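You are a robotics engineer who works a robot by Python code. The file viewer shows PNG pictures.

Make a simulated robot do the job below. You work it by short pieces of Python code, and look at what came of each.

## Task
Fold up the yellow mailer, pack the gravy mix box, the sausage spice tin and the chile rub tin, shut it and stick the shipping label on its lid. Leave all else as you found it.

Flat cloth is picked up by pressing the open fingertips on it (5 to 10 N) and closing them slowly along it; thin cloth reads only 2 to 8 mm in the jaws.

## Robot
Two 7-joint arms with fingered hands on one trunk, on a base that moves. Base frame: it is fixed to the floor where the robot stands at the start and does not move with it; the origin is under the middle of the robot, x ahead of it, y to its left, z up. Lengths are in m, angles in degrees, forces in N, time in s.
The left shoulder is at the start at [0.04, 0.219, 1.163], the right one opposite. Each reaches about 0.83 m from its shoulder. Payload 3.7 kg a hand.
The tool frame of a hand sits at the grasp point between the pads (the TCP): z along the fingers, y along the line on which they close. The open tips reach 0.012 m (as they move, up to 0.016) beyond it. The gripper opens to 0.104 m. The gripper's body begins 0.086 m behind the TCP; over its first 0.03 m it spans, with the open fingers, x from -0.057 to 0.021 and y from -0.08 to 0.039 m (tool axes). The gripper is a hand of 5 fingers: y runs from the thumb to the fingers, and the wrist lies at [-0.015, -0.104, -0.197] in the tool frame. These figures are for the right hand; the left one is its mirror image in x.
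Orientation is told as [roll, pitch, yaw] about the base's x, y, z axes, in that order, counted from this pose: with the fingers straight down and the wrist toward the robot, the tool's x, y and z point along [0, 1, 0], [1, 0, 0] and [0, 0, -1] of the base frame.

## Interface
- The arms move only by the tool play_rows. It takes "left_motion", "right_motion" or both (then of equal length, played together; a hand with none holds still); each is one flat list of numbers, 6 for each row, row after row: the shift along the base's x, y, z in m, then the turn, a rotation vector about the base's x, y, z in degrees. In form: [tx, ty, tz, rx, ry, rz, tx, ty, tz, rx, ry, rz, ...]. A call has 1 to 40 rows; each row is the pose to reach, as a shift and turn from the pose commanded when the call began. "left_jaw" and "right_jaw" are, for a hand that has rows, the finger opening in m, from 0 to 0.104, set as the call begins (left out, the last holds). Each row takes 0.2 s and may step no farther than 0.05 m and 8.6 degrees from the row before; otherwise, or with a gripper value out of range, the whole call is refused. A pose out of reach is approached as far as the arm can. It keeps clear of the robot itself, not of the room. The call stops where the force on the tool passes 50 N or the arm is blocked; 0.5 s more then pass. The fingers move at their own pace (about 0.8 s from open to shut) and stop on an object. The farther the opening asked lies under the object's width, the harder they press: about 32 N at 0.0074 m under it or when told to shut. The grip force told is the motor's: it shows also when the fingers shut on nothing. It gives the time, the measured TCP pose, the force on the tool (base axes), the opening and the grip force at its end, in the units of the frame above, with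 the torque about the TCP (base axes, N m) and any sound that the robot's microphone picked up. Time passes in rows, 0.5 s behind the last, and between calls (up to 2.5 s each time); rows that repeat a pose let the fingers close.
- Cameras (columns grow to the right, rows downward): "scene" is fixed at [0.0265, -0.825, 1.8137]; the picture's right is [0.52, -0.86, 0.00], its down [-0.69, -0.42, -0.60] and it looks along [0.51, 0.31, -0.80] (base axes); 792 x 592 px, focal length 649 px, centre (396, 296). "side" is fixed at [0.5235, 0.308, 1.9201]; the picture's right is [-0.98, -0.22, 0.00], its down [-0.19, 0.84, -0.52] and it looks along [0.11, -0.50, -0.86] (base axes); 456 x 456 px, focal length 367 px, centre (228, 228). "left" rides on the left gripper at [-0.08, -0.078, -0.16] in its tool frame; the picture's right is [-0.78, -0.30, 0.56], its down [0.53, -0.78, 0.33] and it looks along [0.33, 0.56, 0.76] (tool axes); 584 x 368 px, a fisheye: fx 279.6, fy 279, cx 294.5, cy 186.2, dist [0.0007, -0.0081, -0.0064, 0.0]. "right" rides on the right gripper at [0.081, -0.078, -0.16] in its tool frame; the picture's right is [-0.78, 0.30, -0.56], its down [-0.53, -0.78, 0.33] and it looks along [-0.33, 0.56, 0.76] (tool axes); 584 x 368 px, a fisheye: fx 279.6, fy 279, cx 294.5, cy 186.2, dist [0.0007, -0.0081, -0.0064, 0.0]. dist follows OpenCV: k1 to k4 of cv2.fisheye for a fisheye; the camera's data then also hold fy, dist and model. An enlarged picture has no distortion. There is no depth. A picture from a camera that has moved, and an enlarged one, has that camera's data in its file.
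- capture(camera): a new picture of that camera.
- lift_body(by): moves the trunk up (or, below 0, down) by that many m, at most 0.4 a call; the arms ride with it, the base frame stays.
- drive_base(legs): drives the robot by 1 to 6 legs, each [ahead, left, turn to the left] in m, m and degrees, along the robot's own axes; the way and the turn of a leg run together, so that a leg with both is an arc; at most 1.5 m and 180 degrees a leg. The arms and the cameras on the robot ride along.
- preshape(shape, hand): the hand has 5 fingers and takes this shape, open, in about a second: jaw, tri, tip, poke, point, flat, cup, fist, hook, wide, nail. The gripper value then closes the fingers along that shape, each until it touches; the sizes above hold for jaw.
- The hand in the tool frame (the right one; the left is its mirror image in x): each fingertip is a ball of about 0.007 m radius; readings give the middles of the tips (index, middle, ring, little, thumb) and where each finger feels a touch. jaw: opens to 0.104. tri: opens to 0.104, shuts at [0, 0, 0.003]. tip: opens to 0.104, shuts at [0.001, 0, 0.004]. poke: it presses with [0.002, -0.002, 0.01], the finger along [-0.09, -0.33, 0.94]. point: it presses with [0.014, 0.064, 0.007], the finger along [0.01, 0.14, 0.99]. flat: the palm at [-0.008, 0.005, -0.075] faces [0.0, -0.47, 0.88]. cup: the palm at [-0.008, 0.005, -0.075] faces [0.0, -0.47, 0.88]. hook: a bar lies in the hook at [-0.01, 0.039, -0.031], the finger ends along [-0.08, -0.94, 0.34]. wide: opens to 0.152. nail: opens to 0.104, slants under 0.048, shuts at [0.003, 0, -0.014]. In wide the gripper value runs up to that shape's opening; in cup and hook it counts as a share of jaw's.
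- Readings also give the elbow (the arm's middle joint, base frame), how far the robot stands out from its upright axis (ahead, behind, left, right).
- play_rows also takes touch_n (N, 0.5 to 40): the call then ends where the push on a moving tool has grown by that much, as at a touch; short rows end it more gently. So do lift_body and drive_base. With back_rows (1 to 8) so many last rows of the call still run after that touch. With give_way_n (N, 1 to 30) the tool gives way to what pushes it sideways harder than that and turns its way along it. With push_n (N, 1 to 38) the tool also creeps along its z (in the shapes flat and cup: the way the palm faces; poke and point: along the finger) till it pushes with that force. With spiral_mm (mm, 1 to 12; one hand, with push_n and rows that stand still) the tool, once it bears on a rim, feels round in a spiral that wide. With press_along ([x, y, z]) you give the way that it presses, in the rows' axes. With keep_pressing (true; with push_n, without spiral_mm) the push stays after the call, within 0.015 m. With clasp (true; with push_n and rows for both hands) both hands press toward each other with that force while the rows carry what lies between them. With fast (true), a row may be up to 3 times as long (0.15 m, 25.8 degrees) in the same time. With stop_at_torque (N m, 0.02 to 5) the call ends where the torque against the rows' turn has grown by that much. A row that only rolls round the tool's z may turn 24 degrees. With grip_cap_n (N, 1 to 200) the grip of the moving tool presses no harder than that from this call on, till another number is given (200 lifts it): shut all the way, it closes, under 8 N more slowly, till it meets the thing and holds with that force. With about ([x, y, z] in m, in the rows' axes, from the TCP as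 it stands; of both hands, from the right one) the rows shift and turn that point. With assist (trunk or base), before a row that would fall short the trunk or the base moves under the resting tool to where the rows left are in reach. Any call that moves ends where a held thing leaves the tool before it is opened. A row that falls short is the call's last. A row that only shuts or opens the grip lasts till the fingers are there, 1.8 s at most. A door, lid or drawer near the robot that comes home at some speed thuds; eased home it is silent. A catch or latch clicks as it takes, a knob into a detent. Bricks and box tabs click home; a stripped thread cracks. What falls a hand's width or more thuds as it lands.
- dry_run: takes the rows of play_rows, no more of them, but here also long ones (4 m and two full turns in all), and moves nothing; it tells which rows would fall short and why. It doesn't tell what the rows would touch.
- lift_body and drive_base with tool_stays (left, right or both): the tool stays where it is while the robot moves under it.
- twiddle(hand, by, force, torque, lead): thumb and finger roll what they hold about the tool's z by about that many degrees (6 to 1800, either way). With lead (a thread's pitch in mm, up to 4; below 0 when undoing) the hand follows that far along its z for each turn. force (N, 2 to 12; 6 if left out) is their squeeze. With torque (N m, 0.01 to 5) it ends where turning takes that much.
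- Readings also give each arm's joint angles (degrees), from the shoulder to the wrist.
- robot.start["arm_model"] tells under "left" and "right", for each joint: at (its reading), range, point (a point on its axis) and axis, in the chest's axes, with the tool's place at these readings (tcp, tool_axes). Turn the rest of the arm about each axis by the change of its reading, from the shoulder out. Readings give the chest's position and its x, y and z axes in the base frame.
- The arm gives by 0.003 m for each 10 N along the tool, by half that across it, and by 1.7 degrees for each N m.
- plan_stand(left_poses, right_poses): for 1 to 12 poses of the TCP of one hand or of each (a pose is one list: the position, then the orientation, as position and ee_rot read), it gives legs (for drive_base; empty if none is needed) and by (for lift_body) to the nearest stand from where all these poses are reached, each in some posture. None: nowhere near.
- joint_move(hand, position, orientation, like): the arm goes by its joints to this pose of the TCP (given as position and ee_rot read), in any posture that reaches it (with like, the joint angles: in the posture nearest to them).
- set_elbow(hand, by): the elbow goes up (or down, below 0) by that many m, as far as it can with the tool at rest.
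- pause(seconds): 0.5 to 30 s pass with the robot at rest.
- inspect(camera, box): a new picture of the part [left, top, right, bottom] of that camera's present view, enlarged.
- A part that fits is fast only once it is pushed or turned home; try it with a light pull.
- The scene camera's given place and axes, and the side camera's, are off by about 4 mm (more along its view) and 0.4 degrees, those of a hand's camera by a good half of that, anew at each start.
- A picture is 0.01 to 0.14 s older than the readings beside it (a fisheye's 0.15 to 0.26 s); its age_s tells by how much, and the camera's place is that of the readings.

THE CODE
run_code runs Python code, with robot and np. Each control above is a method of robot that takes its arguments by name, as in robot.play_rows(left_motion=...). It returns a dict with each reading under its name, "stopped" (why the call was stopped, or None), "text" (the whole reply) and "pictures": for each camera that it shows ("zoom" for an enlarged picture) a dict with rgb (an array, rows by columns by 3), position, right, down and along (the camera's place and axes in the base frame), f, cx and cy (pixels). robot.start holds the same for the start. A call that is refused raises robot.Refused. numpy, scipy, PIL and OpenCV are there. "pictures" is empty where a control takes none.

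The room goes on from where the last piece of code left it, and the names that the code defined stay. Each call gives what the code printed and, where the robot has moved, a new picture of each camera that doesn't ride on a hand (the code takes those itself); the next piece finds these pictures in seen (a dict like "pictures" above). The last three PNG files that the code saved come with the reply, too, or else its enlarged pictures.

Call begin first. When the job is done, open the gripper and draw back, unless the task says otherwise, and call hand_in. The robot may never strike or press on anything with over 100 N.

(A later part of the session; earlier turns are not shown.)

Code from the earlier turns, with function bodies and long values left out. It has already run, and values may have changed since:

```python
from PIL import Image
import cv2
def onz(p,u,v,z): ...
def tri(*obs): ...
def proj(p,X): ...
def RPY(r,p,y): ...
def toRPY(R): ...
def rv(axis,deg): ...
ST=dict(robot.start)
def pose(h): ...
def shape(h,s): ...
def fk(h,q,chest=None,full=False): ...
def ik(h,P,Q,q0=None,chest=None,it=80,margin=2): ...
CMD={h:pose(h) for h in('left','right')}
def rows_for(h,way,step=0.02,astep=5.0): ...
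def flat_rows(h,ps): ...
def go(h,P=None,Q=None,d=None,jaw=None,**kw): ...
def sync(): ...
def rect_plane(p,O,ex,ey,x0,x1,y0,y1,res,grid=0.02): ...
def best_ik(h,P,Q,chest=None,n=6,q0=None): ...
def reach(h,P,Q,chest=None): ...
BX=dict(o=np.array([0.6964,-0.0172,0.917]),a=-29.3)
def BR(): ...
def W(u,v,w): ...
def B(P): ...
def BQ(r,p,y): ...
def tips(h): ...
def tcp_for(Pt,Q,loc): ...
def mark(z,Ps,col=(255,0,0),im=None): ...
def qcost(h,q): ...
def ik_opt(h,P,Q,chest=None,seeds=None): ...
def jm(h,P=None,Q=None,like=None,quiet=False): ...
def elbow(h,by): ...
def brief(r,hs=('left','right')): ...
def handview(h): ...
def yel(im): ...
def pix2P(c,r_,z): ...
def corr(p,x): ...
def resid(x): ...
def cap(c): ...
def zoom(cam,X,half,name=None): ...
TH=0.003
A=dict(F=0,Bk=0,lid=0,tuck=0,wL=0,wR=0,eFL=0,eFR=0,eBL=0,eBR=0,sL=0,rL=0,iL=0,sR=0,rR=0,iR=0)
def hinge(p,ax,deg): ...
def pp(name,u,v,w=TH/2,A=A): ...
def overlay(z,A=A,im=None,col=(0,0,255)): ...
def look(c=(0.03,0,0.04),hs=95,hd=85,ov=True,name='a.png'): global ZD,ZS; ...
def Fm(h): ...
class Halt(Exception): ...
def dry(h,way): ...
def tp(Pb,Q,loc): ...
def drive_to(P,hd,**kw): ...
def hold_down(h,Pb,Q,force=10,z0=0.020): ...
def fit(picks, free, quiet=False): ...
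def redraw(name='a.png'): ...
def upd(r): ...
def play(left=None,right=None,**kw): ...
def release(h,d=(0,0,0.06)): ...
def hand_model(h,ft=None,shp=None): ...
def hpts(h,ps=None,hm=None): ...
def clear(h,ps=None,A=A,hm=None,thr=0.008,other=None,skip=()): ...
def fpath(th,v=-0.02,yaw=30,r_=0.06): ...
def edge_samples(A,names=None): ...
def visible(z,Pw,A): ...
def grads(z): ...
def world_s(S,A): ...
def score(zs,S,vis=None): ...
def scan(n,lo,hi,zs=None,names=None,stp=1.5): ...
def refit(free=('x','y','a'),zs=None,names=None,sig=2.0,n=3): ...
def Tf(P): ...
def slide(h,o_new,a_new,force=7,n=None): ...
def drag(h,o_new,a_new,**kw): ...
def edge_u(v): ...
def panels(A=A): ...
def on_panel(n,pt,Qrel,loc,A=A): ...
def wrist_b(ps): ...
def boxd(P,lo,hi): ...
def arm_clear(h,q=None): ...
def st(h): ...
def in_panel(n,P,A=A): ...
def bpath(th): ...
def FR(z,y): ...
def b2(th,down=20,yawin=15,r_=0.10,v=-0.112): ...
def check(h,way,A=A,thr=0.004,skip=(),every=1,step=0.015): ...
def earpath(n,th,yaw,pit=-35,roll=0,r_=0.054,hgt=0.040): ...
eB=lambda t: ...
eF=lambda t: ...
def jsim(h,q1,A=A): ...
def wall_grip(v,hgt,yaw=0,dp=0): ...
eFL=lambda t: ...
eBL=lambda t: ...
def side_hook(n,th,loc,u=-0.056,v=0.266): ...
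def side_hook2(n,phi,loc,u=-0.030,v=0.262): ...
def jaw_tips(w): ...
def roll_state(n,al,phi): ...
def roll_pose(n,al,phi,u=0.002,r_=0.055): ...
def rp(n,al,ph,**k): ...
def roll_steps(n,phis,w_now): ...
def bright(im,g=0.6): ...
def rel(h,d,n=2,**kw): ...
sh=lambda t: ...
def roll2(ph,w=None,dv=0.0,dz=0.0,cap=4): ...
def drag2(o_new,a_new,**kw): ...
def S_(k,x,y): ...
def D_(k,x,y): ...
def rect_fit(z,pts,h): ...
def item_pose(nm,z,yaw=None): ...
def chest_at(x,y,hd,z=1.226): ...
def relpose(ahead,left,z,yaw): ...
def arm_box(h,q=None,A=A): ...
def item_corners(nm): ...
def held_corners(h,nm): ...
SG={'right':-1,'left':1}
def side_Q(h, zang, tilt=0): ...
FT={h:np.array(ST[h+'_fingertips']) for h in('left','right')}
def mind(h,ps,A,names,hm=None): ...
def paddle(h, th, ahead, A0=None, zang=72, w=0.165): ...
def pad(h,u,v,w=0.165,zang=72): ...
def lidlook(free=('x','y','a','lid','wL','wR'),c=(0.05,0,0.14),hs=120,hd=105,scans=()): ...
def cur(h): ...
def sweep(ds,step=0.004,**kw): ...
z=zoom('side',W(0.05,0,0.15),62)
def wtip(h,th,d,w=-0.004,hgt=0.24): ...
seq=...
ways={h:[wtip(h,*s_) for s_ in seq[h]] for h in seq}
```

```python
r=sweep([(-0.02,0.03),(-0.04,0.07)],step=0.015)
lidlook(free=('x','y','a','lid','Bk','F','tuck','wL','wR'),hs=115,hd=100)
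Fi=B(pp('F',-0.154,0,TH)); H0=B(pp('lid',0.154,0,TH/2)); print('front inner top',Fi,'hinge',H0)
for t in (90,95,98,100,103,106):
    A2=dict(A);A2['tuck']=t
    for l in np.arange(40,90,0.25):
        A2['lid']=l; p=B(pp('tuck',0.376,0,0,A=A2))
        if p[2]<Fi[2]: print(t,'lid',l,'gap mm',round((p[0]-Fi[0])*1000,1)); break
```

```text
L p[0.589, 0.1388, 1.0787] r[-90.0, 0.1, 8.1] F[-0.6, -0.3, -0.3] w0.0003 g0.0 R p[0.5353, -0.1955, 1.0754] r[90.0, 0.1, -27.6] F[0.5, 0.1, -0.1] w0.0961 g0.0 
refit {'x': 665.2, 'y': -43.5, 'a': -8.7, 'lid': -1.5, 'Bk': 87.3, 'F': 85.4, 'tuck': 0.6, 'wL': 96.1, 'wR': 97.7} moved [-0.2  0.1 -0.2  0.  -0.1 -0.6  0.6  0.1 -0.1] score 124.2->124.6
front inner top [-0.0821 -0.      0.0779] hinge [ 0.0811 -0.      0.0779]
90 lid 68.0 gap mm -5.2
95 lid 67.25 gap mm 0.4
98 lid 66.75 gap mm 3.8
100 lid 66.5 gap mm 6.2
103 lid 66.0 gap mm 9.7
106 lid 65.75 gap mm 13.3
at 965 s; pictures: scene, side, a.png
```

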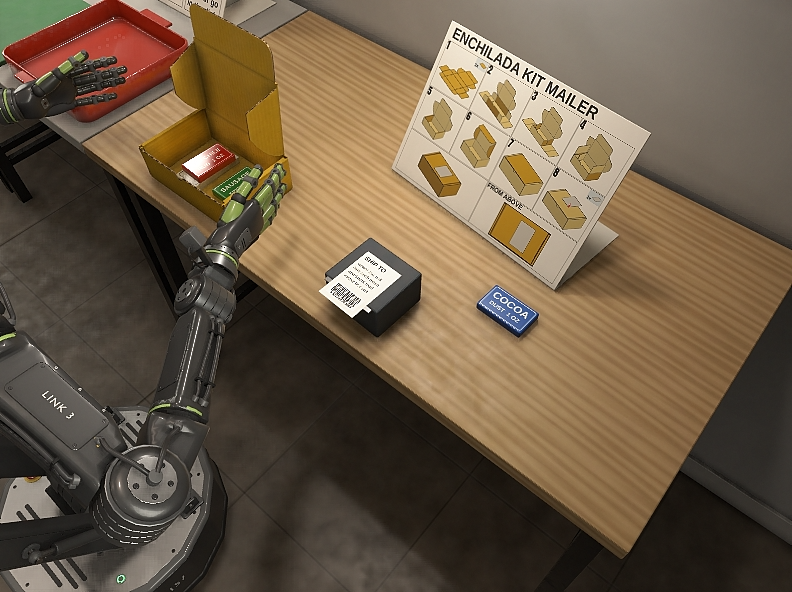

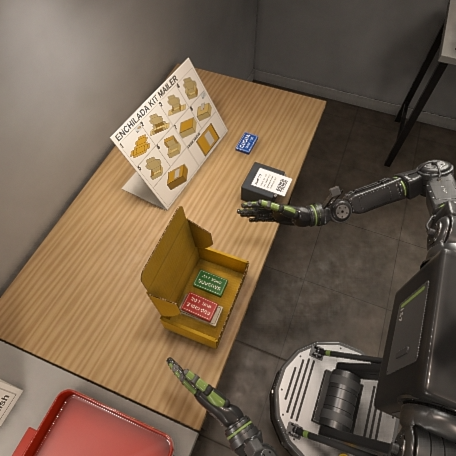

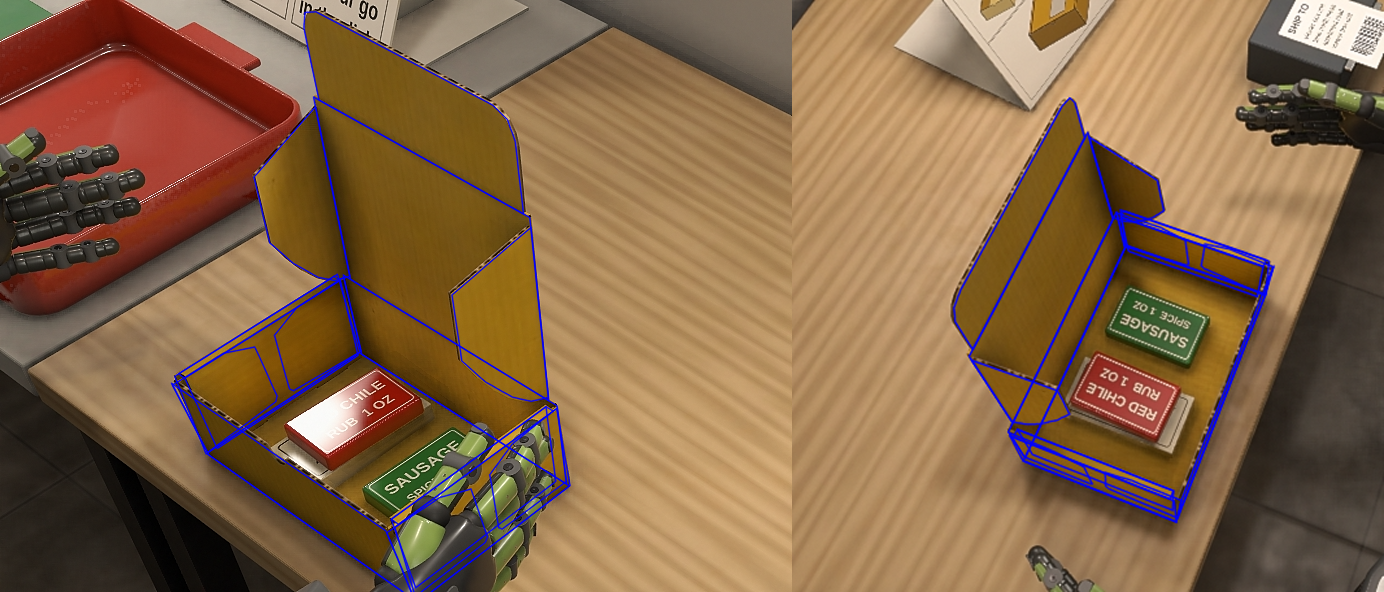

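```python
def AA(**k): A2=dict(A); A2.update(k); return A2
def tuck_paddle(l,t,ahead,gam,v=0.0,h='right'):
    A2=AA(lid=l,tuck=t); Q=BQ(0,-gam,0); hm=hand_model(h)
    E=B(pp('tuck',0.376,0,A=A2)); u=E[0]+ahead; w=E[2]+0.05
    f=lambda w: mind(h,tp((u,v,w),Q,FT[h][1]),A2,['tuck'],hm)
    while f(w)[0]>0.004: w-=0.002
    while f(w)[0]>0: w-=0.0002
    return tp((u,v,w),Q,FT[h][1]),(u,w),f(w)
def tuck_face(l,t,d,gam,v=0.0,w=-0.006,h='right'):
    A2=AA(lid=l,tuck=t); Q=BQ(0,-gam,0); return (pp('tuck',0.3055+d,v,w,A=A2)-Q@FT[h][1],Q)
PATH=[]
for l,t,ah in [(-1.5,0,0.026),(10,4,0.026),(8,20,0.026),(6,40,0.026),(6,60,0.026),(8,75,0.027)]:
    ps,uw,m=tuck_paddle(l,t,ah,33); PATH.append(ps); print(l,t,np.round(uw,4),m[1:],clear('right',ps,AA(lid=l,tuck=t),thr=0.012))
for l,t,g in [(10,90,33),(20,98,33),(35,98,35),(50,99,38),(66,100,42),(71,98,45)]:
    ps=tuck_face(l,t,0.04,g); PATH.append(ps); print(l,t,B(ps[0]+ps[1]@FT['right'][1]).round(4),clear('right',ps,AA(lid=l,tuck=t),thr=0.012))
for (u0,v0,dh) in ((-0.55,0,0),(-0.62,0,0),(-0.68,0,0),(-0.62,0.1,0),(-0.62,0.05,-12),(-0.58,0.05,-20),(-0.6,0.1,-20)):
    st_=W(u0,v0,0); ch=chest_at(st_[0],st_[1],BX['a']+dh); o=[]
    for i in (0,4,7,9,11):
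        b=ik_opt('right',*PATH[i],ch); o.append(None if b is None else (round(float(b[0]),1),int(b[1][3])))
    b=ik_opt('left',*tp((0.095,0.04,0.02),BQ(0,0,-70)@rv([1,0,0],0),[0,0,0]),ch)
    print((u0,v0,dh),o,'left',None if b is None else (round(float(b[0]),1),b[1].round()))
```

```text
-1.5 0 [0.1234 0.3067] (np.str_('lit3'), 'tuck', array([ 0.3793, -0.0452,  0.0091])) lit3-tuck 0, ring2-tuck 0, ring3-tuck 1
10 4 [0.0741 0.3045] (np.str_('ring2'), 'tuck', array([ 0.3839, -0.0212, -0.0003])) ring2-tuck 0, lit3-tuck 0, ring3-tuck 1
8 20 [0.063  0.3001] (np.str_('ring2'), 'tuck', array([ 0.3836, -0.0212, -0.0023])) ring2-tuck 0, lit3-tuck 1, ring3-tuck 1
6 40 [0.0501 0.2885] (np.str_('ring2'), 'tuck', array([ 0.3824, -0.0212, -0.0048])) ring2-tuck 0, ring3-tuck 1, lit3-tuck 1
6 60 [0.0354 0.2693] (np.str_('ring2'), 'tuck', array([ 0.38  , -0.0212, -0.0069])) ring2-tuck 0, ring3-tuck 1, lit3-tuck 2
8 75 [0.0247 0.2505] (np.str_('mid3'), 'tuck', array([ 0.3496, -0.0008, -0.007 ])) mid3-tuck 0, lit3-tuck 1, ring2-tuck 1
10 90 [ 0.0213 -0.      0.2306] mid3-tuck -7, ring3-tuck -1, idx3-tuck -1
20 98 [-0.0033  0.      0.2123] mid3-tuck -7, ring3-tuck 1, idx3-tuck 3
35 98 [-0.0352 -0.      0.1858] mid3-tuck -6, ring3-tuck 3, idx3-tuck 5
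50 99 [-0.0586 -0.      0.1516] mid3-tuck -5, ring3-tuck 5, idx3-tuck 6
66 100 [-0.0729 -0.      0.1099] mid3-tuck -4, ring3-tuck 6, idx3-tuck 8
71 98 [-0.0764  0.      0.0969] mid3-F 8, ring3-F 9, idx3-F 9, mid3-tuck -4, ring3-tuck 6, idx3-tuck 8
(-0.55, 0, 0) [(0.6, 100), (2.4, 118), (2.0, 122), (1.6, 123), (0.8, 113)] left (1.0, array([ 69.,   2., -44.,  30.,  72., -69., -57.]))
(-0.62, 0, 0) [(0.4, 83), (0.5, 104), (0.4, 110), (0.5, 113), (0.7, 104)] left None
(-0.68, 0, 0) [(0.6, 64), (0.4, 90), (0.4, 97), (0.5, 103), (0.7, 95)] left None
(-0.62, 0.1, 0) [(0.1, 93), (0.1, 114), (0.6, 121), (1.4, 124), (0.4, 115)] left None
(-0.62, 0.05, -12) [(0.8, 75), (0.5, 99), (0.5, 106), (0.5, 111), (0.7, 103)] left None
(-0.58, 0.05, -20) [(1.6, 78), (0.9, 102), (0.7, 108), (0.6, 113), (0.8, 105)] left (0.3, array([ 52.,  10.,   1.,  54.,  36., -85., -53.]))
(-0.6, 0.1, -20) [(0.9, 77), (0.5, 101), (0.4, 108), (0.4, 114), (0.5, 105)] left (0.3, array([ 62.,   6.,  -4.,  37.,  36., -76., -54.]))
at 965 s; pictures: none, as the robot has not moved
```

```python
for h in('left','right'):
    print(h,np.array(ST[h+'_fingertips']).tolist(),ST[h+'_gripper_width'],ST[h+'_shape']); print('   ',FT[h].tolist())
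r=upd(robot.pause(seconds=0.5)); print(r['text'])
```

```text
left [[-0.0121, 0.096, -0.0233], [0.0101, 0.1026, -0.0149], [0.033, 0.098, -0.0242], [0.0537, 0.0738, -0.0333], [-0.0397, 0.0564, -0.0469]] 0.0003 flat
    [[-0.0121, 0.0958, -0.0248], [0.0114, 0.106, -0.0198], [0.0333, 0.0982, -0.0238], [0.0541, 0.0729, -0.0326], [-0.0408, 0.0567, -0.0472]]
right [[0.0115, 0.0961, -0.0252], [-0.0114, 0.1024, -0.0152], [-0.0327, 0.097, -0.024], [-0.0558, 0.0753, -0.0356], [0.0404, 0.0564, -0.0466]] 0.0961 flat
    [[0.0127, 0.0967, -0.025], [-0.0106, 0.1052, -0.0204], [-0.0333, 0.0984, -0.0233], [-0.0558, 0.0753, -0.0356], [0.0404, 0.0564, -0.0466]]
time_s: 965.3
left_position: [0.5889, 0.1389, 1.0788]
left_ee_rot: [-90.0, 0.1, 8.2]
left_contact_force: [0.3, -0.2, -0.1]
left_mean force: [0.07, 0.2, 0.52]
left_torque: [-0.03, 0.0, -0.04]
left_gripper_width: 0.0003
left_finger_force: 0.1
left_shape: flat
left_fingertips: [[-0.0121, 0.096, -0.0233], [0.0101, 0.1026, -0.0149], [0.033, 0.098, -0.0242], [0.0537, 0.0738, -0.0333], [-0.0397, 0.0564, -0.0469]]
left_joint angles: [-4.1, 67.5, -21.0, 127.0, 113.5, 9.2, 33.9]
left_elbow: [0.2685, 0.5414, 1.1009]
right_position: [0.5351, -0.1954, 1.0755]
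right_ee_rot: [90.0, 0.1, -27.6]
right_contact_force: [-0.1, 0.1, 0.6]
right_mean force: [0.1, 0.23, -0.14]
right_torque: [0.0, -0.05, -0.01]
right_gripper_width: 0.0961
right_finger_force: 0.1
right_shape: flat
right_fingertips: [[0.0115, 0.0961, -0.0252], [-0.0114, 0.1024, -0.0152], [-0.0327, 0.097, -0.024], [-0.0558, 0.0753, -0.0356], [0.0404, 0.0564, -0.0466]]
right_joint angles: [3.1, 67.5, -27.9, 125.0, 109.4, 8.9, 38.6]
right_elbow: [0.0955, -0.4627, 1.1008]
trunk travel left (down, up): [-0.466, 0.005]
robot x, y, heading: [0.126, 0.052, -10.4]
stands out: [0.551, 0.293, 0.587, 0.586]
chest position: [0.1266, 0.0498, 1.2292]
chest axes: [[0.9832, -0.1826, -0.0008], [0.1826, 0.9832, 0.0], [0.0008, -0.0002, 1.0]]
at 965 s; pictures: scene, side
```

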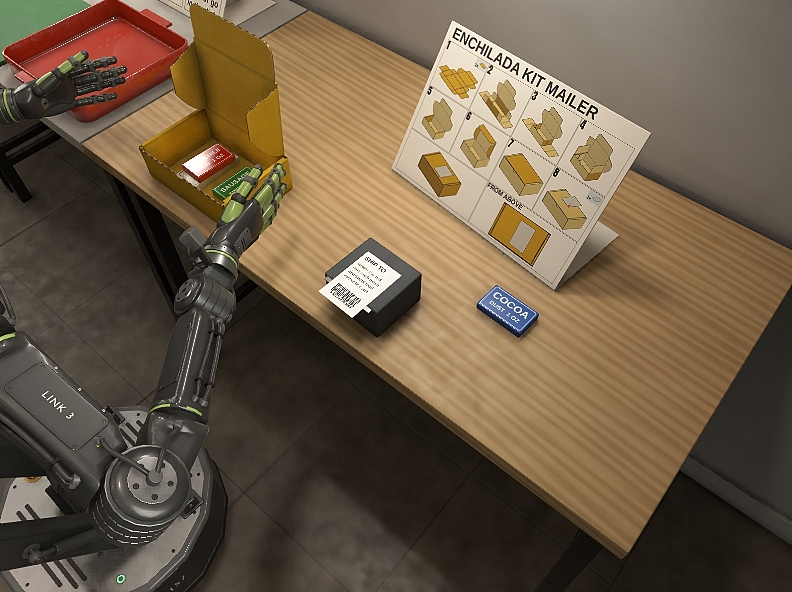

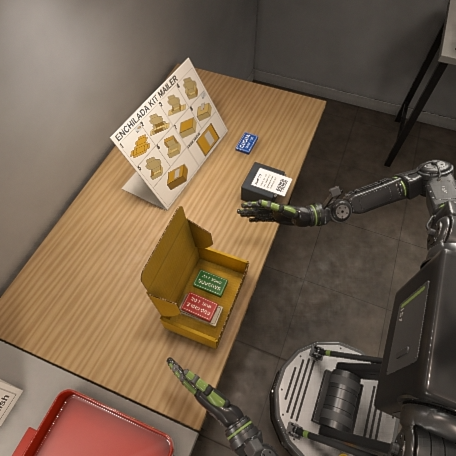

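```python
shape('left','poke'); shape('right','flat'); upd(robot.pause(seconds=1)); sync()
FT={h:np.array(ST[h+'_fingertips']) for h in('left','right')}; print(FT)
def lid_poke(l,d,v=0.01,w=-0.006,gam=30,yaw=-75,t=90):
    A2=AA(lid=l,tuck=t); Q=BQ(0,-gam,yaw); return (pp('lid',0.154+d,v,w,A=A2)-Q@FT['left'][0],Q)
for gam,yaw in ((30,-75),(30,-90),(45,-90),(45,-100),(20,-90)):
    print(gam,yaw)
    for l in (30,40,58,72,92):
        ps=lid_poke(l,0.05,gam=gam,yaw=yaw); b=ik_opt('left',*ps)
        oth=hpts('right',tuck_face(min(l,72),95,0.04,38))
        print('  ',l,None if b is None else (round(float(b[0]),1),b[1].round()),clear('left',ps,AA(lid=l,tuck=90),thr=0.01,other=oth), None if b is None else arm_clear('left',b[1]))
```

```text
{'left': array([[-0.0032,  0.0004,  0.0026],
       [ 0.0089, -0.0036, -0.0474],
       [ 0.0248, -0.0068, -0.0549],
       [ 0.0366, -0.0084, -0.0607],
       [-0.0057, -0.0026, -0.0414]]), 'right': array([[ 0.0115,  0.0961, -0.0252],
       [-0.0114,  0.1024, -0.0152],
       [-0.0327,  0.097 , -0.024 ],
       [-0.0558,  0.0753, -0.0356],
       [ 0.0404,  0.0564, -0.0466]])}
30 -75
   30 (0.6, array([ 52.,   6., -13.,  63.,  73., -77., -58.])) th1-lid -12, th2-lid -10, th3-lid -6, flange-wL 10 {}
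   40 (0.6, array([ 50.,   6., -13.,  66.,  73., -77., -56.])) th2-lid -5, th1-lid -4, th3-lid -3 {}
   58 (0.6, array([ 47.,   7., -13.,  70.,  72., -77., -56.])) idx3-lid -1, th2-lid 0, th3-lid 2 {}
   72 (0.6, array([ 45.,   7., -13.,  72.,  72., -77., -56.])) idx3-lid -1, th2-lid 4, th3-lid 6 {}
   92 (0.6, array([ 43.,   7., -13.,  72.,  72., -76., -57.])) idx3-lid -1, th2-lid 9 {}
30 -90
   30 (1.0, array([ 65.,   5., -18.,  38.,  84., -86., -77.])) idx3-lid -1, th2-lid -1, th3-lid 1 {}
   40 (0.9, array([ 62.,   6., -18.,  43.,  84., -86., -74.])) idx3-lid -1, th2-lid 2, th3-lid 3 {}
   58 (0.9, array([ 58.,   6., -18.,  49.,  84., -86., -72.])) idx3-lid -1, th2-lid 5, th3-lid 7 {}
   72 (0.9, array([ 56.,   6., -17.,  52.,  83., -86., -72.])) idx3-lid -1, th2-lid 7, th3-lid 9 {}
   92 (0.9, array([ 53.,   6., -17.,  53.,  82., -85., -73.])) idx3-lid -1, th2-lid 9 {}
45 -90
   30 (1.3, array([ 63.,   4., -12.,  30.,  94., -86., -87.])) th1-lid -5, th2-lid -5, th3-lid -3 {}
   40 (1.2, array([ 59.,   5., -12.,  36.,  95., -86., -85.])) th2-lid -4, th3-lid -2, th1-lid -2 {}
   58 (1.1, array([ 55.,   6., -12.,  43.,  94., -85., -82.])) th2-lid -2, idx3-lid -1, th3-lid -1 {}
   72 (1.1, array([ 53.,   5., -10.,  45.,  93., -86., -82.])) idx3-lid -1, th2-lid -1, th3-lid 1 {}
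   92 (1.1, array([ 51.,   5., -10.,  46.,  93., -86., -84.])) idx3-lid -1, th2-lid 0, th3-lid 2 {}
45 -100
   30 None idx3-lid -1, th2-lid 1, th3-lid 2 None
   40 None idx3-lid -1, th2-lid 1, th3-lid 2 None
   58 None idx3-lid -1, th2-lid 1, th3-lid 3 None
   72 None idx3-lid -1, th2-lid 1, th3-lid 3 None
   92 None idx3-lid -1, th2-lid 1, th3-lid 2 None
20 -90
   30 (0.9, array([ 68.,   5., -27.,  39.,  82., -85., -71.])) idx3-lid -1, th2-lid 2, th3-lid 3 {}
   40 (0.8, array([ 66.,   6., -26.,  44.,  81., -86., -69.])) idx3-lid -1, th2-lid 5, idx2-lid 6 {}
   58 (0.8, array([ 62.,   6., -24.,  50.,  79., -86., -67.])) idx3-lid -1, idx2-lid 9, th2-lid 9 {}
   72 (0.8, array([ 59.,   7., -24.,  53.,  78., -86., -66.])) idx3-lid -1 {}
   92 (0.8, array([ 57.,   7., -23.,  55.,  77., -86., -67.])) idx3-lid -1 {}
at 968 s; pictures: scene, side
```

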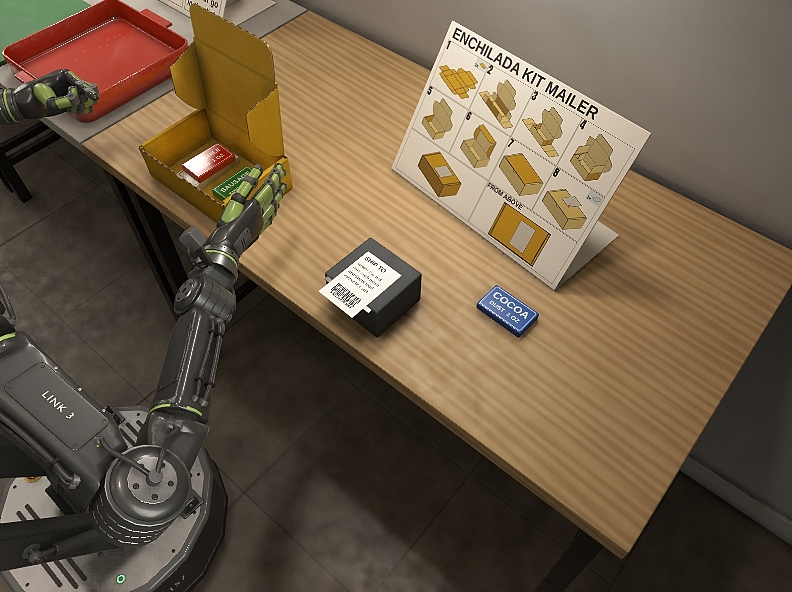

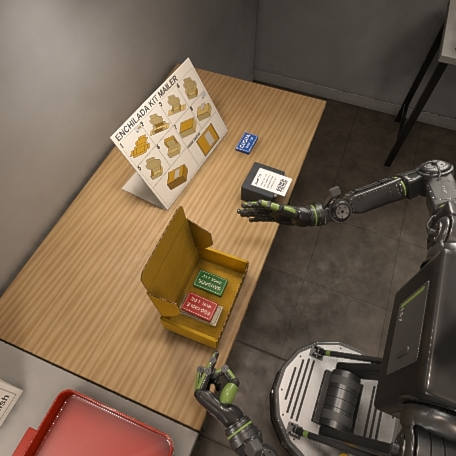

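```python
Qd=BQ(0,-33,0)
way=[tp((-0.02,-0.2,0.27),BQ(40,-33,0),FT['right'][1]),tp((0.02,-0.12,0.35),Qd,FT['right'][1]),tp((0.118,0.0,0.34),Qd,FT['right'][1])]
print(np.round(toRPY(CMD['right'][1])),[np.round(toRPY(w[1])) for w in way])
check('right',way,thr=0.02); dry('right',way)
```

```text
[ 90.   0. -28.] [array([ 40., -33.,  -9.]), array([ -0., -33.,  -9.]), array([ -0., -33.,  -9.])]
  row 10 / 29  IK!
  row 11 / 29  IK!
  row 12 / 29  IK!
  row 13 / 29  IK!
  row 14 / 29  IK!
  row 15 / 29  IK!
  row 16 / 29  IK!
  row 17 / 29  IK!
  row 18 / 29  IK!
  row 19 / 29  IK!
  row 20 / 29  IK!
  row 21 / 29  IK!
  row 22 / 29  IK!
  row 23 / 29  IK!
  row 24 / 29  IK!
  row 25 / 29  IK!
  row 26 / 29  IK!
  row 27 / 29  IK!
  row 28 / 29  IK!
  obst {} q end [ 129.   19. -145.  105.  162.   38.  -17.]
right hand would fall short: row 2, 3 (row 2: joint 3, 5 at its end (1 is at the shoulder); short by 0.104 m and 38.0 degrees; another posture of the arm reaches the last pose; with assist the robot looks for a place from which the rows are in reach)
right fingertips at the last pose, as now bent (base frame): [[0.774, -0.036, 1.245], [0.782, -0.061, 1.24], [0.769, -0.081, 1.245], [0.741, -0.099, 1.243], [0.733, -0.001, 1.241]]
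at 968 s; pictures: scene, side
```

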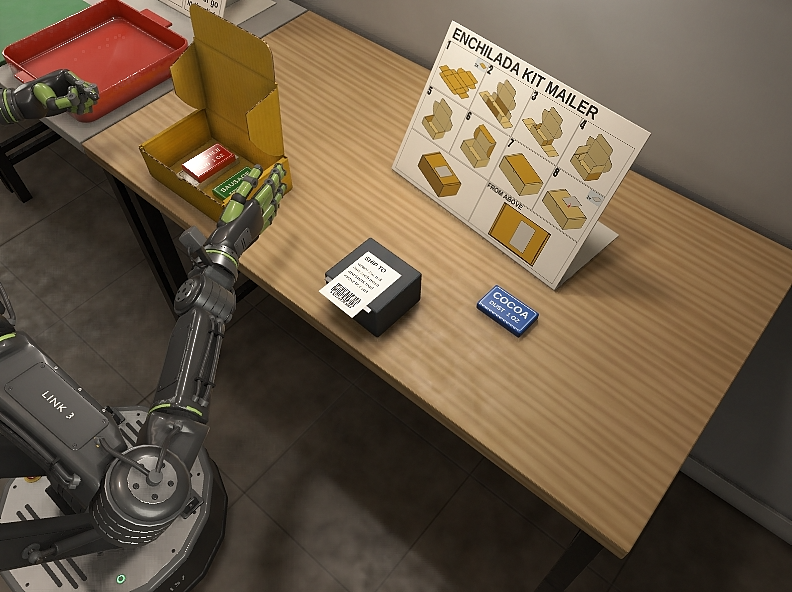

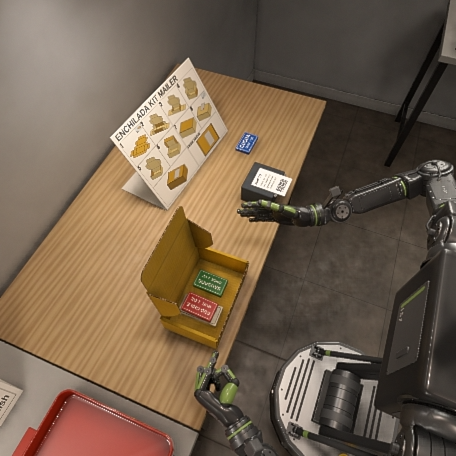

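```python
ps=tp((0.03,-0.24,0.33),Qd,FT['right'][1])
b=ik_opt('right',*ps); print(b, ST['right_joint angles'])
# family of solutions
for s_ in ([20,40,0,120,60,-30,20],[20,60,-20,120,90,-30,20],[10,20,10,120,20,-30,0],[30,55,-30,120,70,-40,20]):
    q,e=ik('right',*ps,s_); print(q.round(),round(e,4))
q,e=ik('right',*ps,[20,40,0,120,60,-30,20])
jsim('right',q)
q0=np.array(ST['right_joint angles'])
for s_ in np.linspace(0,1,6):
    p,R=fk('right',q0+(q-q0)*s_); print('   ',B(p).round(3),B(p+R@FT['right'][1]).round(3))
```

```text
(np.float64(4.1017153521589105), array([ 42.8308,  45.7368, -22.1935, 133.7106,  26.0057, -85.927 ,  42.7453])) [3.1, 67.5, -27.9, 125.0, 109.4, 8.9, 38.5]
[ 40.  40. -17. 134.  24. -89.  37.] 0.0002
[ 50.  54. -32. 134.  28. -81.  52.] 0.0002
[ 36.  16.  -2. 134.  14. -97.  12.] 0.0
[ 48.  52. -30. 134.  28. -82.  50.] 0.0
 jsim {} []
    [-0.106 -0.167  0.178] [-0.014 -0.215  0.167]
    [-0.13  -0.112  0.191] [-0.03  -0.135  0.208]
    [-0.131 -0.096  0.184] [-0.034 -0.099  0.222]
    [-0.103 -0.116  0.184] [-0.013 -0.109  0.235]
    [-0.066 -0.164  0.211] [ 0.019 -0.16   0.271]
    [-0.048 -0.228  0.262] [ 0.03 -0.24  0.33]
at 968 s; pictures: none, as the robot has not moved
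```

```python
r=go('right',d=BR()@[0.03,-0.08,0.06])
ps=tp((0.06,-0.31,0.33),Qd,FT['right'][1])
q,e=ik('right',*ps,[30,40,-10,120,30,-80,30]); print(q.round(),e)
if jsim('right',q):
    jm('right',*ps,like=q)
    way=[tp((0.10,-0.15,0.35),Qd,FT['right'][1]),tp((0.118,0.0,0.34),Qd,FT['right'][1])]
    check('right',way,thr=0.02); dry('right',way)
```

```text
R p[0.5536, -0.28, 1.1361] r[90.0, 0.1, -27.6] F[-0.4, -0.3, -0.7] w0.0961 g0.1 
[ 35.  44.  -6. 124.  32. -78.  26.] 8.441718215354491e-05
 jsim {} []
R p[0.6036, -0.3366, 1.1619] r[0.0, -32.6, -8.5] F[-0.5, 0.4, 0.1] w0.0002 g0.1 
  q [48.9, 65.6, -31.6, 124.2, 37.3, -64.9, 47.7] wanted [ 35.  44.  -6. 124.  32. -78.  26.]
  obst {} q end [ 71.   9. -58. 102.   7. -93.  59.]
every row is in reach
right fingertips at the last pose, as now bent (base frame): [[0.774, -0.036, 1.244], [0.781, -0.061, 1.24], [0.768, -0.081, 1.245], [0.74, -0.099, 1.242], [0.733, -0.001, 1.241]]
at 972 s; pictures: scene, side
```

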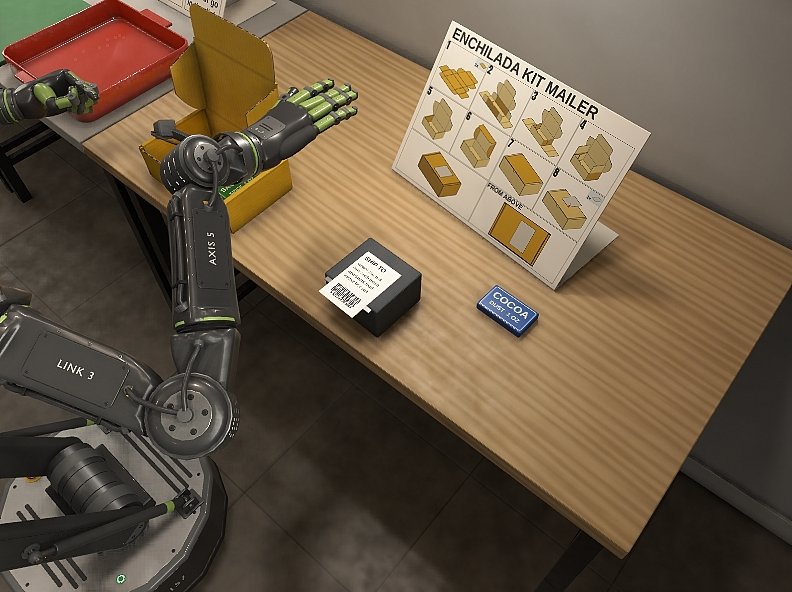

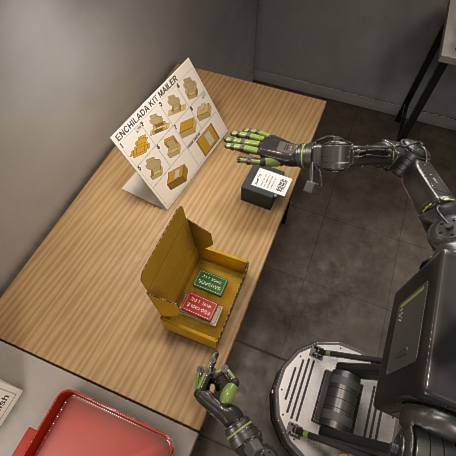

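```python
Ql=BQ(0,-15,-88)
ps=tp((0.06,0.23,0.17),Ql,FT['left'][0])
q,e=ik('left',*ps,[50,40,-20,80,75,-80,-30]); print(q.round(),e,ST['left_joint angles'])
q0=np.array(ST['left_joint angles'])
for s_ in np.linspace(0,1,6):
    p,R=fk('left',q0+(q-q0)*s_); print('   ',B(p).round(3))
ok=jsim('left',q)
```

```text
[  75.   26.  -28.   36.   88. -102.  -78.] 7.751243085437716e-05 [-3.8, 68.0, -21.3, 127.3, 113.9, 9.5, 33.7]
    [-0.103  0.172  0.179]
    [-0.03  0.2   0.14]
    [0.031 0.229 0.114]
    [0.069 0.245 0.106]
    [0.08  0.244 0.125]
    [0.063 0.231 0.172]
 jsim {'hand-dish': 53, 'dish': 55} []
at 972 s; pictures: none, as the robot has not moved
```

```python
r=go('left',d=BR()@[0.0,0.02,0.06])
Ql=BQ(0,-15,-86)
ps=tp((0.02,0.22,0.22),Ql,FT['left'][0])
q,e=ik('left',*ps,[60,35,-30,60,85,-90,-60]); print(q.round(),e)
if jsim('left',q): jm('left',*ps,like=q)
FT={h:np.array(ST[h+'_fingertips']) for h in('left','right')}
way=[tp((0.10,-0.15,0.35),Qd,FT['right'][1]),tp((0.12,0.0,0.34),Qd,FT['right'][1]),tp((0.122,0.0,0.312),Qd,FT['right'][1])]
check('right',way,thr=0.006)
r=play(right=way)
print(ST['right_joint angles'],np.array([B(t) for t in tips('right')]).round(4))
lidlook(free=('x','y','a','lid','tuck'),c=(0.05,0,0.17),hs=125,hd=105)
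```

```text
L p[0.5924, 0.1622, 1.1376] r[-89.9, 0.1, 8.1] F[-0.2, 0.9, 0.9] w0.0003 g0.1 
[  70.   32.  -26.   59.   95. -102.  -60.] 6.6490620132848925e-06
 jsim {} []
L p[0.7221, 0.1701, 1.1226] r[-0.1, -14.8, -94.6] F[-0.4, 1.0, 0.3] w0.0003 g0.1 
  q [70.7, 34.5, -30.5, 60.2, 98.7, -99.6, -60.3] wanted [  70.   32.  -26.   59.   95. -102.  -60.]
  obst {} q end [ 68.  10. -60. 102.   4. -90.  60.]
R p[0.7101, -0.0396, 1.1437] r[0.0, -33.2, -9.0] F[-0.5, 1.0, 0.0] w0.0002 g0.1 
[68.3, 10.3, -60.3, 102.5, 3.9, -91.2, 60.5] [[ 0.1113  0.0225  0.3159]
 [ 0.1212 -0.0003  0.312 ]
 [ 0.1117 -0.0224  0.3169]
 [ 0.087  -0.0454  0.3147]
 [ 0.0657  0.051   0.3136]]
refit {'x': 665.6, 'y': -43.6, 'a': -8.7, 'lid': -1.2, 'tuck': 0.4} moved [ 0.4 -0.   0.1  0.2 -0.2] score 85.7->85.8
at 981 s; pictures: scene, side, a.png
```

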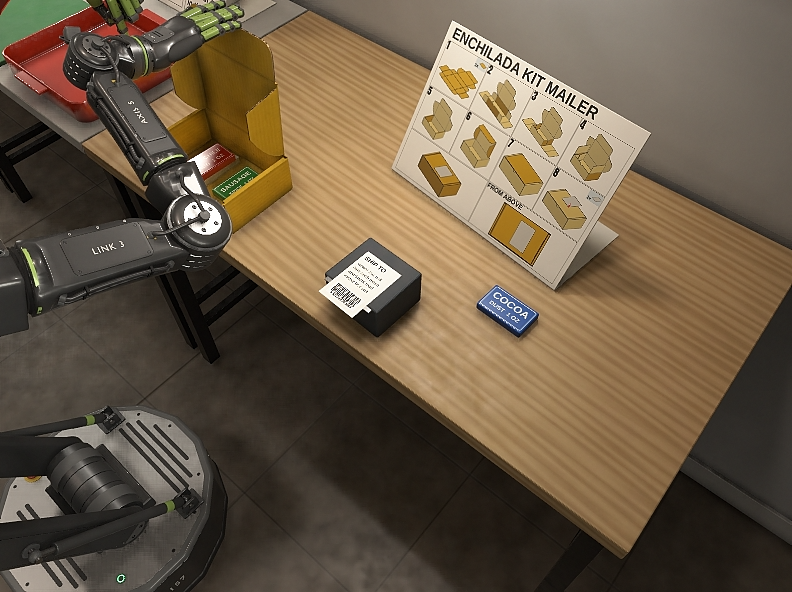

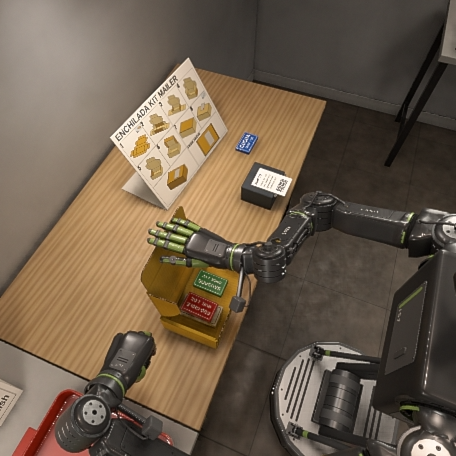

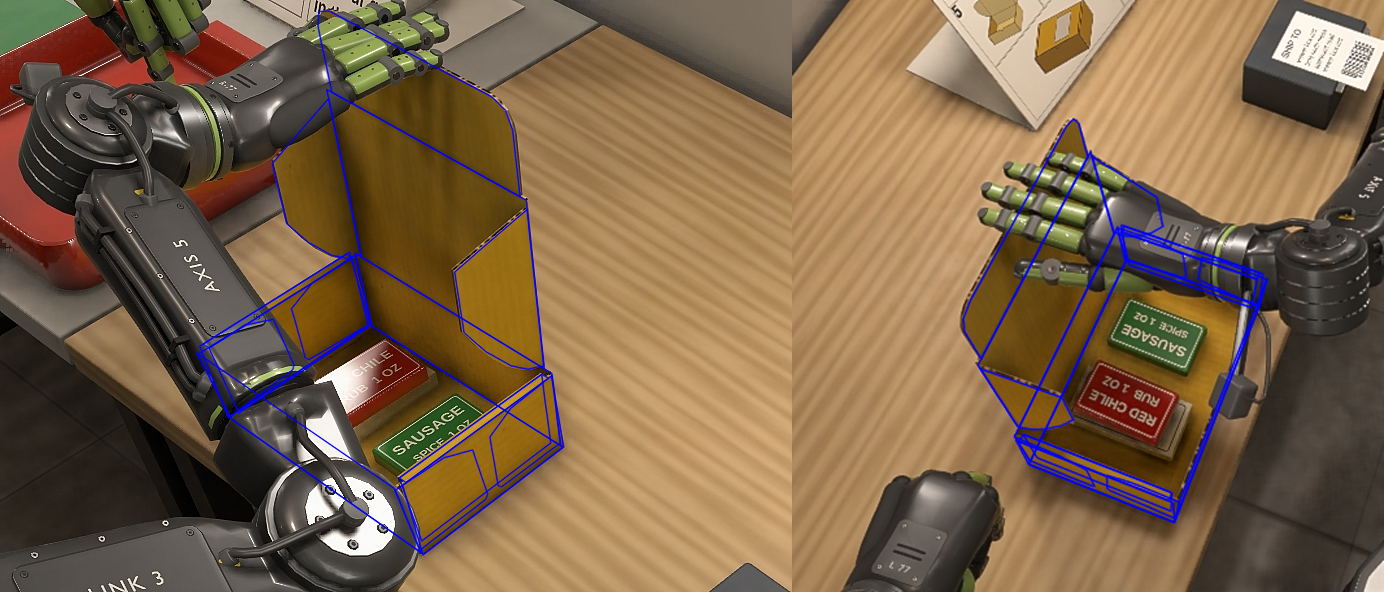

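```python
TP=[]
for l,t,ah in [(-1.2,0,0.026),(5,2,0.026),(11,4,0.026),(9,20,0.026),(8,40,0.026),(8,60,0.026),(10,75,0.027)]:
    ps,uw,m=tuck_paddle(l,t,ah,33); TP.append(uw); print(l,t,np.round(uw,4),m[1:])
def rp(u,w,v=0.0,gam=33): return tp((u,v,w),BQ(0,-gam,0),FT['right'][1])
r=play(right=[rp(TP[0][0],TP[0][1]-0.004)],step=0.002,touch_n=1.5,ok=True)
t0=B(tips('right')[1]); print('touch at',t0, 'model',TP[0])
```

```text
-1.2 0 [0.1222 0.3006] (np.str_('idx2'), 'tuck', array([0.384 , 0.0228, 0.0008]))
5 2 [0.0958 0.301 ] (np.str_('idx2'), 'tuck', array([ 0.384 ,  0.0228, -0.0003]))
11 4 [0.0703 0.2983] (np.str_('idx2'), 'tuck', array([ 0.3838,  0.0228, -0.0015]))
9 20 [0.0593 0.2935] (np.str_('idx2'), 'tuck', array([ 0.3831,  0.0228, -0.0034]))
8 40 [0.043  0.2806] (np.str_('idx2'), 'tuck', array([ 0.3814,  0.0228, -0.0057]))
8 60 [0.0291 0.2608] (np.str_('idx2'), 'tuck', array([ 0.3787,  0.0228, -0.0075]))
10 75 [0.019  0.2424] (np.str_('mid3'), 'tuck', array([ 0.3499, -0.    , -0.0069]))
R p[0.7096, -0.0399, 1.1347] r[0.0, -33.3, -9.0] F[1.1, -0.5, -0.6] w0.0002 g0.1  | stopped in row 7 (right hand): the force on the tool changed by as much as was asked
touch at [ 0.1207 -0.0012  0.3076] model (np.float64(0.12224784990424778), np.float64(0.3005981685389734))
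at 983 s; pictures: scene, side
```

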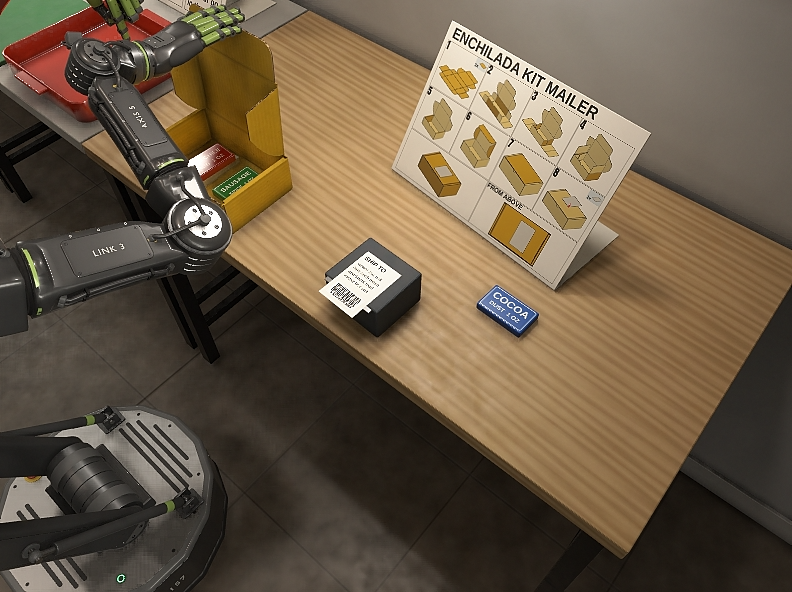

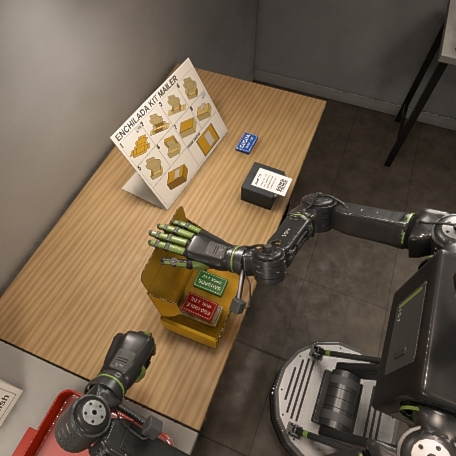

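```python
print(ST['right_fingertips'])
r=play(right=[rp(0.118,0.2995),rp(0.096,0.299),rp(0.070,0.2955)],step=0.005)
look((0.05,0,0.17),hs=125,hd=105); scan('lid',-5,25); scan('tuck',-15,25); refit(('x','y','lid','tuck')); redraw()
print(np.array([in_panel('tuck',t) for t in tips('right')]).round(4))
```

```text
[[0.0122, 0.0959, -0.0235], [-0.011, 0.1051, -0.0182], [-0.0327, 0.097, -0.024], [-0.0558, 0.0753, -0.0356], [0.0404, 0.0564, -0.0466]]
R p[0.6599, -0.031, 1.1295] r[-0.2, -33.6, -8.3] F[0.5, -0.1, 1.8] w0.0002 g0.0 touch=[[0.012, 0.0882, -0.026], None, [-0.033, 0.0875, -0.0261], None, None] 
lid=10.0 (score 28.7, next 12.9); tuck=4.5 (score 7.0, next 4.2); refit {'x': 665.1, 'y': -43.5, 'lid': 10.4, 'tuck': 2.9} moved [-0.4  0.1  0.4 -1.6] score 96.9->97.9
[[ 0.3798  0.0237 -0.0102]
 [ 0.3799  0.0017 -0.0227]
 [ 0.38   -0.0203 -0.013 ]
 [ 0.3817 -0.0439  0.0125]
 [ 0.3842  0.0522  0.0347]]
at 986 s; pictures: scene, side, a.png
```

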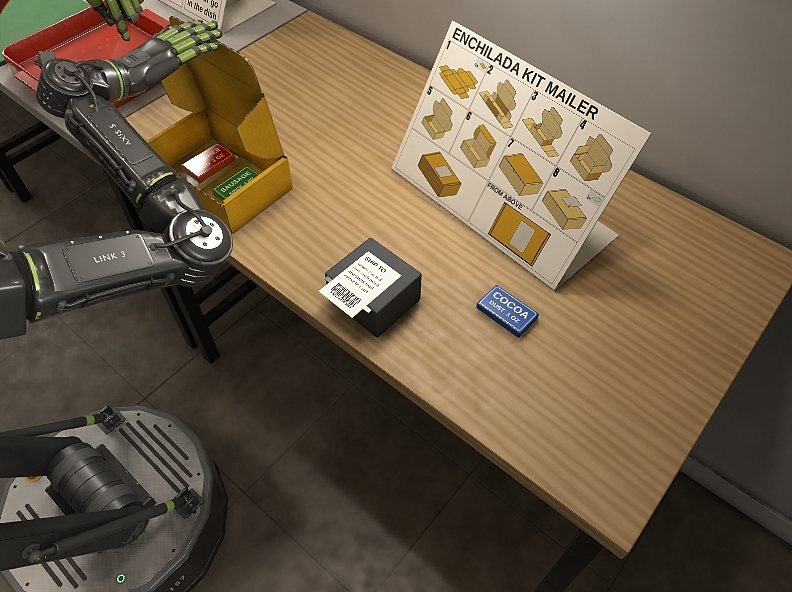

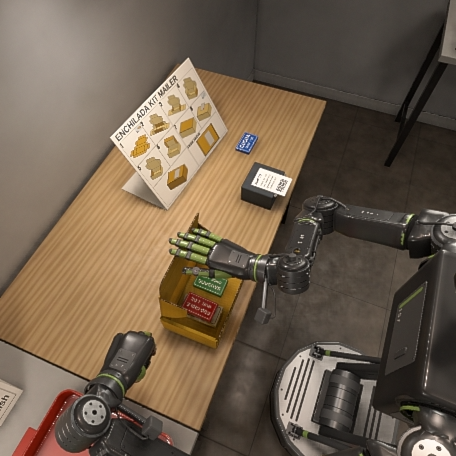

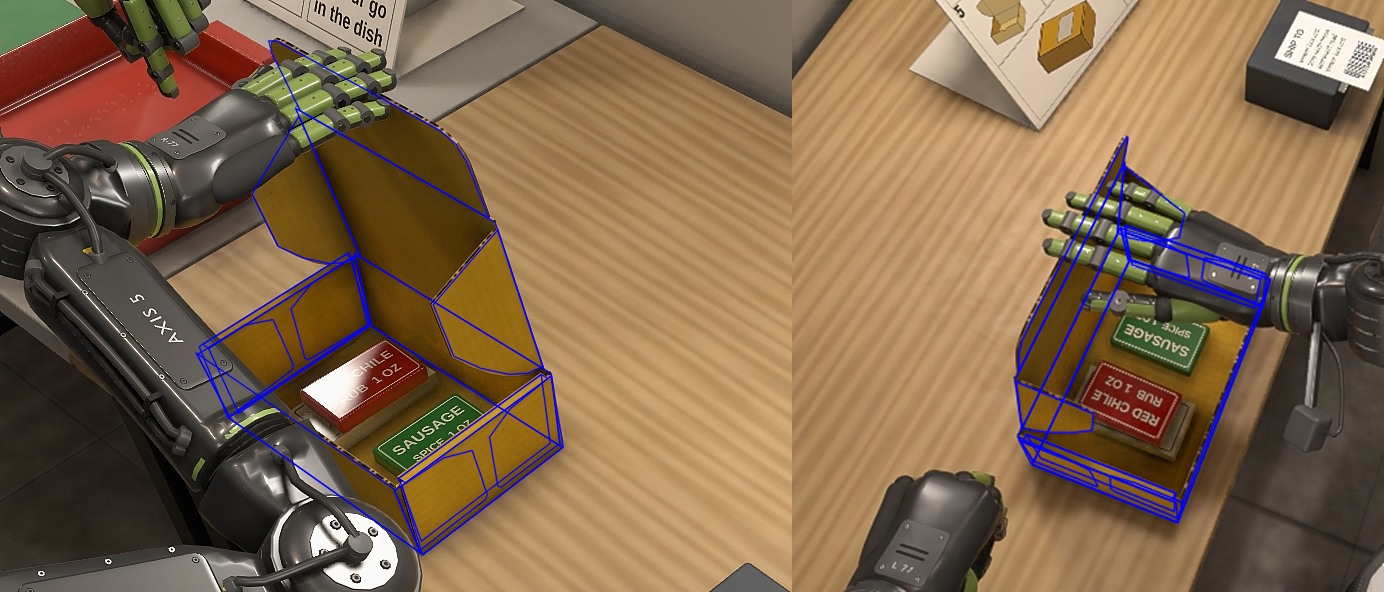

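```python
r=play(right=[rp(0.060,0.2875),rp(0.052,0.280)],step=0.003)
look((0.05,0,0.17),hs=125,hd=105); scan('lid',-5,30,names=['lid','wL','wR']); scan('tuck',-30,60); refit(('x','y','lid','tuck')); redraw()
print(np.array([in_panel('tuck',t) for t in tips('right')]).round(4))
```

```text
OFF right 0.0091 2.0
R p[0.6411, -0.0294, 1.121] r[0.1, -35.0, -8.4] F[-2.2, 0.5, 11.6] w0.0002 g0.0 touch=[[0.0113, 0.0883, -0.0296], [-0.011, 0.0879, -0.0293], [-0.0329, 0.0876, -0.0291], None, None] 
Traceback (most recent call last):
  File "code161", line 1, in <module>
    r=play(right=[rp(0.060,0.2875),rp(0.052,0.280)],step=0.003)
  File "code34", line 4, in play
    r=_play(left=left,right=right,**kw)
  File "code25", line 21, in play
    if (bad or r['stopped']) and not ok: raise Halt()
                                         ^^^^^^^^^^^^
Halt
at 988 s; pictures: scene, side
```

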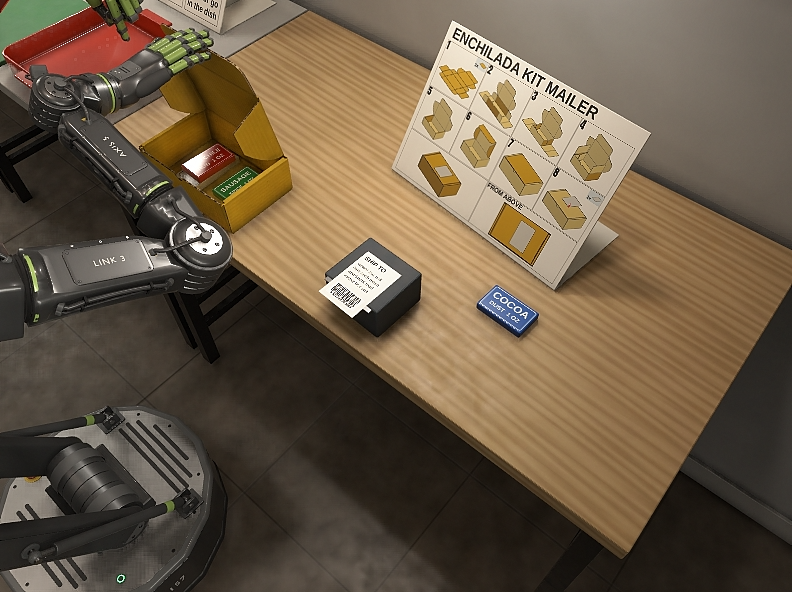

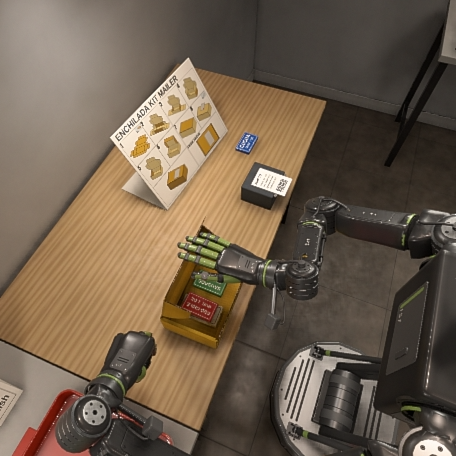

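```python
CMD['right']=rp(0.052,0.280)
look((0.05,0,0.17),hs=125,hd=105); scan('lid',-5,30,names=['lid','wL','wR']); scan('tuck',-30,60); refit(('x','y','lid','tuck')); redraw()
print(np.array([in_panel('tuck',t) for t in tips('right')]).round(4))
z=zoom('scene',W(0.05,-0.08,0.24),45); Image.fromarray(overlay(z)).save('b.png')
```

```text
lid=14.5 (score 23.4, next 10.6); tuck=4.5 (score 8.4, next 6.1); refit {'x': 665.3, 'y': -43.4, 'lid': 15.0, 'tuck': 5.9} moved [0.2 0.  0.5 1.4] score 103.9->104.6
[[ 0.3775  0.0219 -0.0108]
 [ 0.3739 -0.001  -0.022 ]
 [ 0.3766 -0.0221 -0.0129]
 [ 0.3799 -0.0454  0.0122]
 [ 0.3852  0.0506  0.0339]]
at 988 s; pictures: a.png, b.png
```

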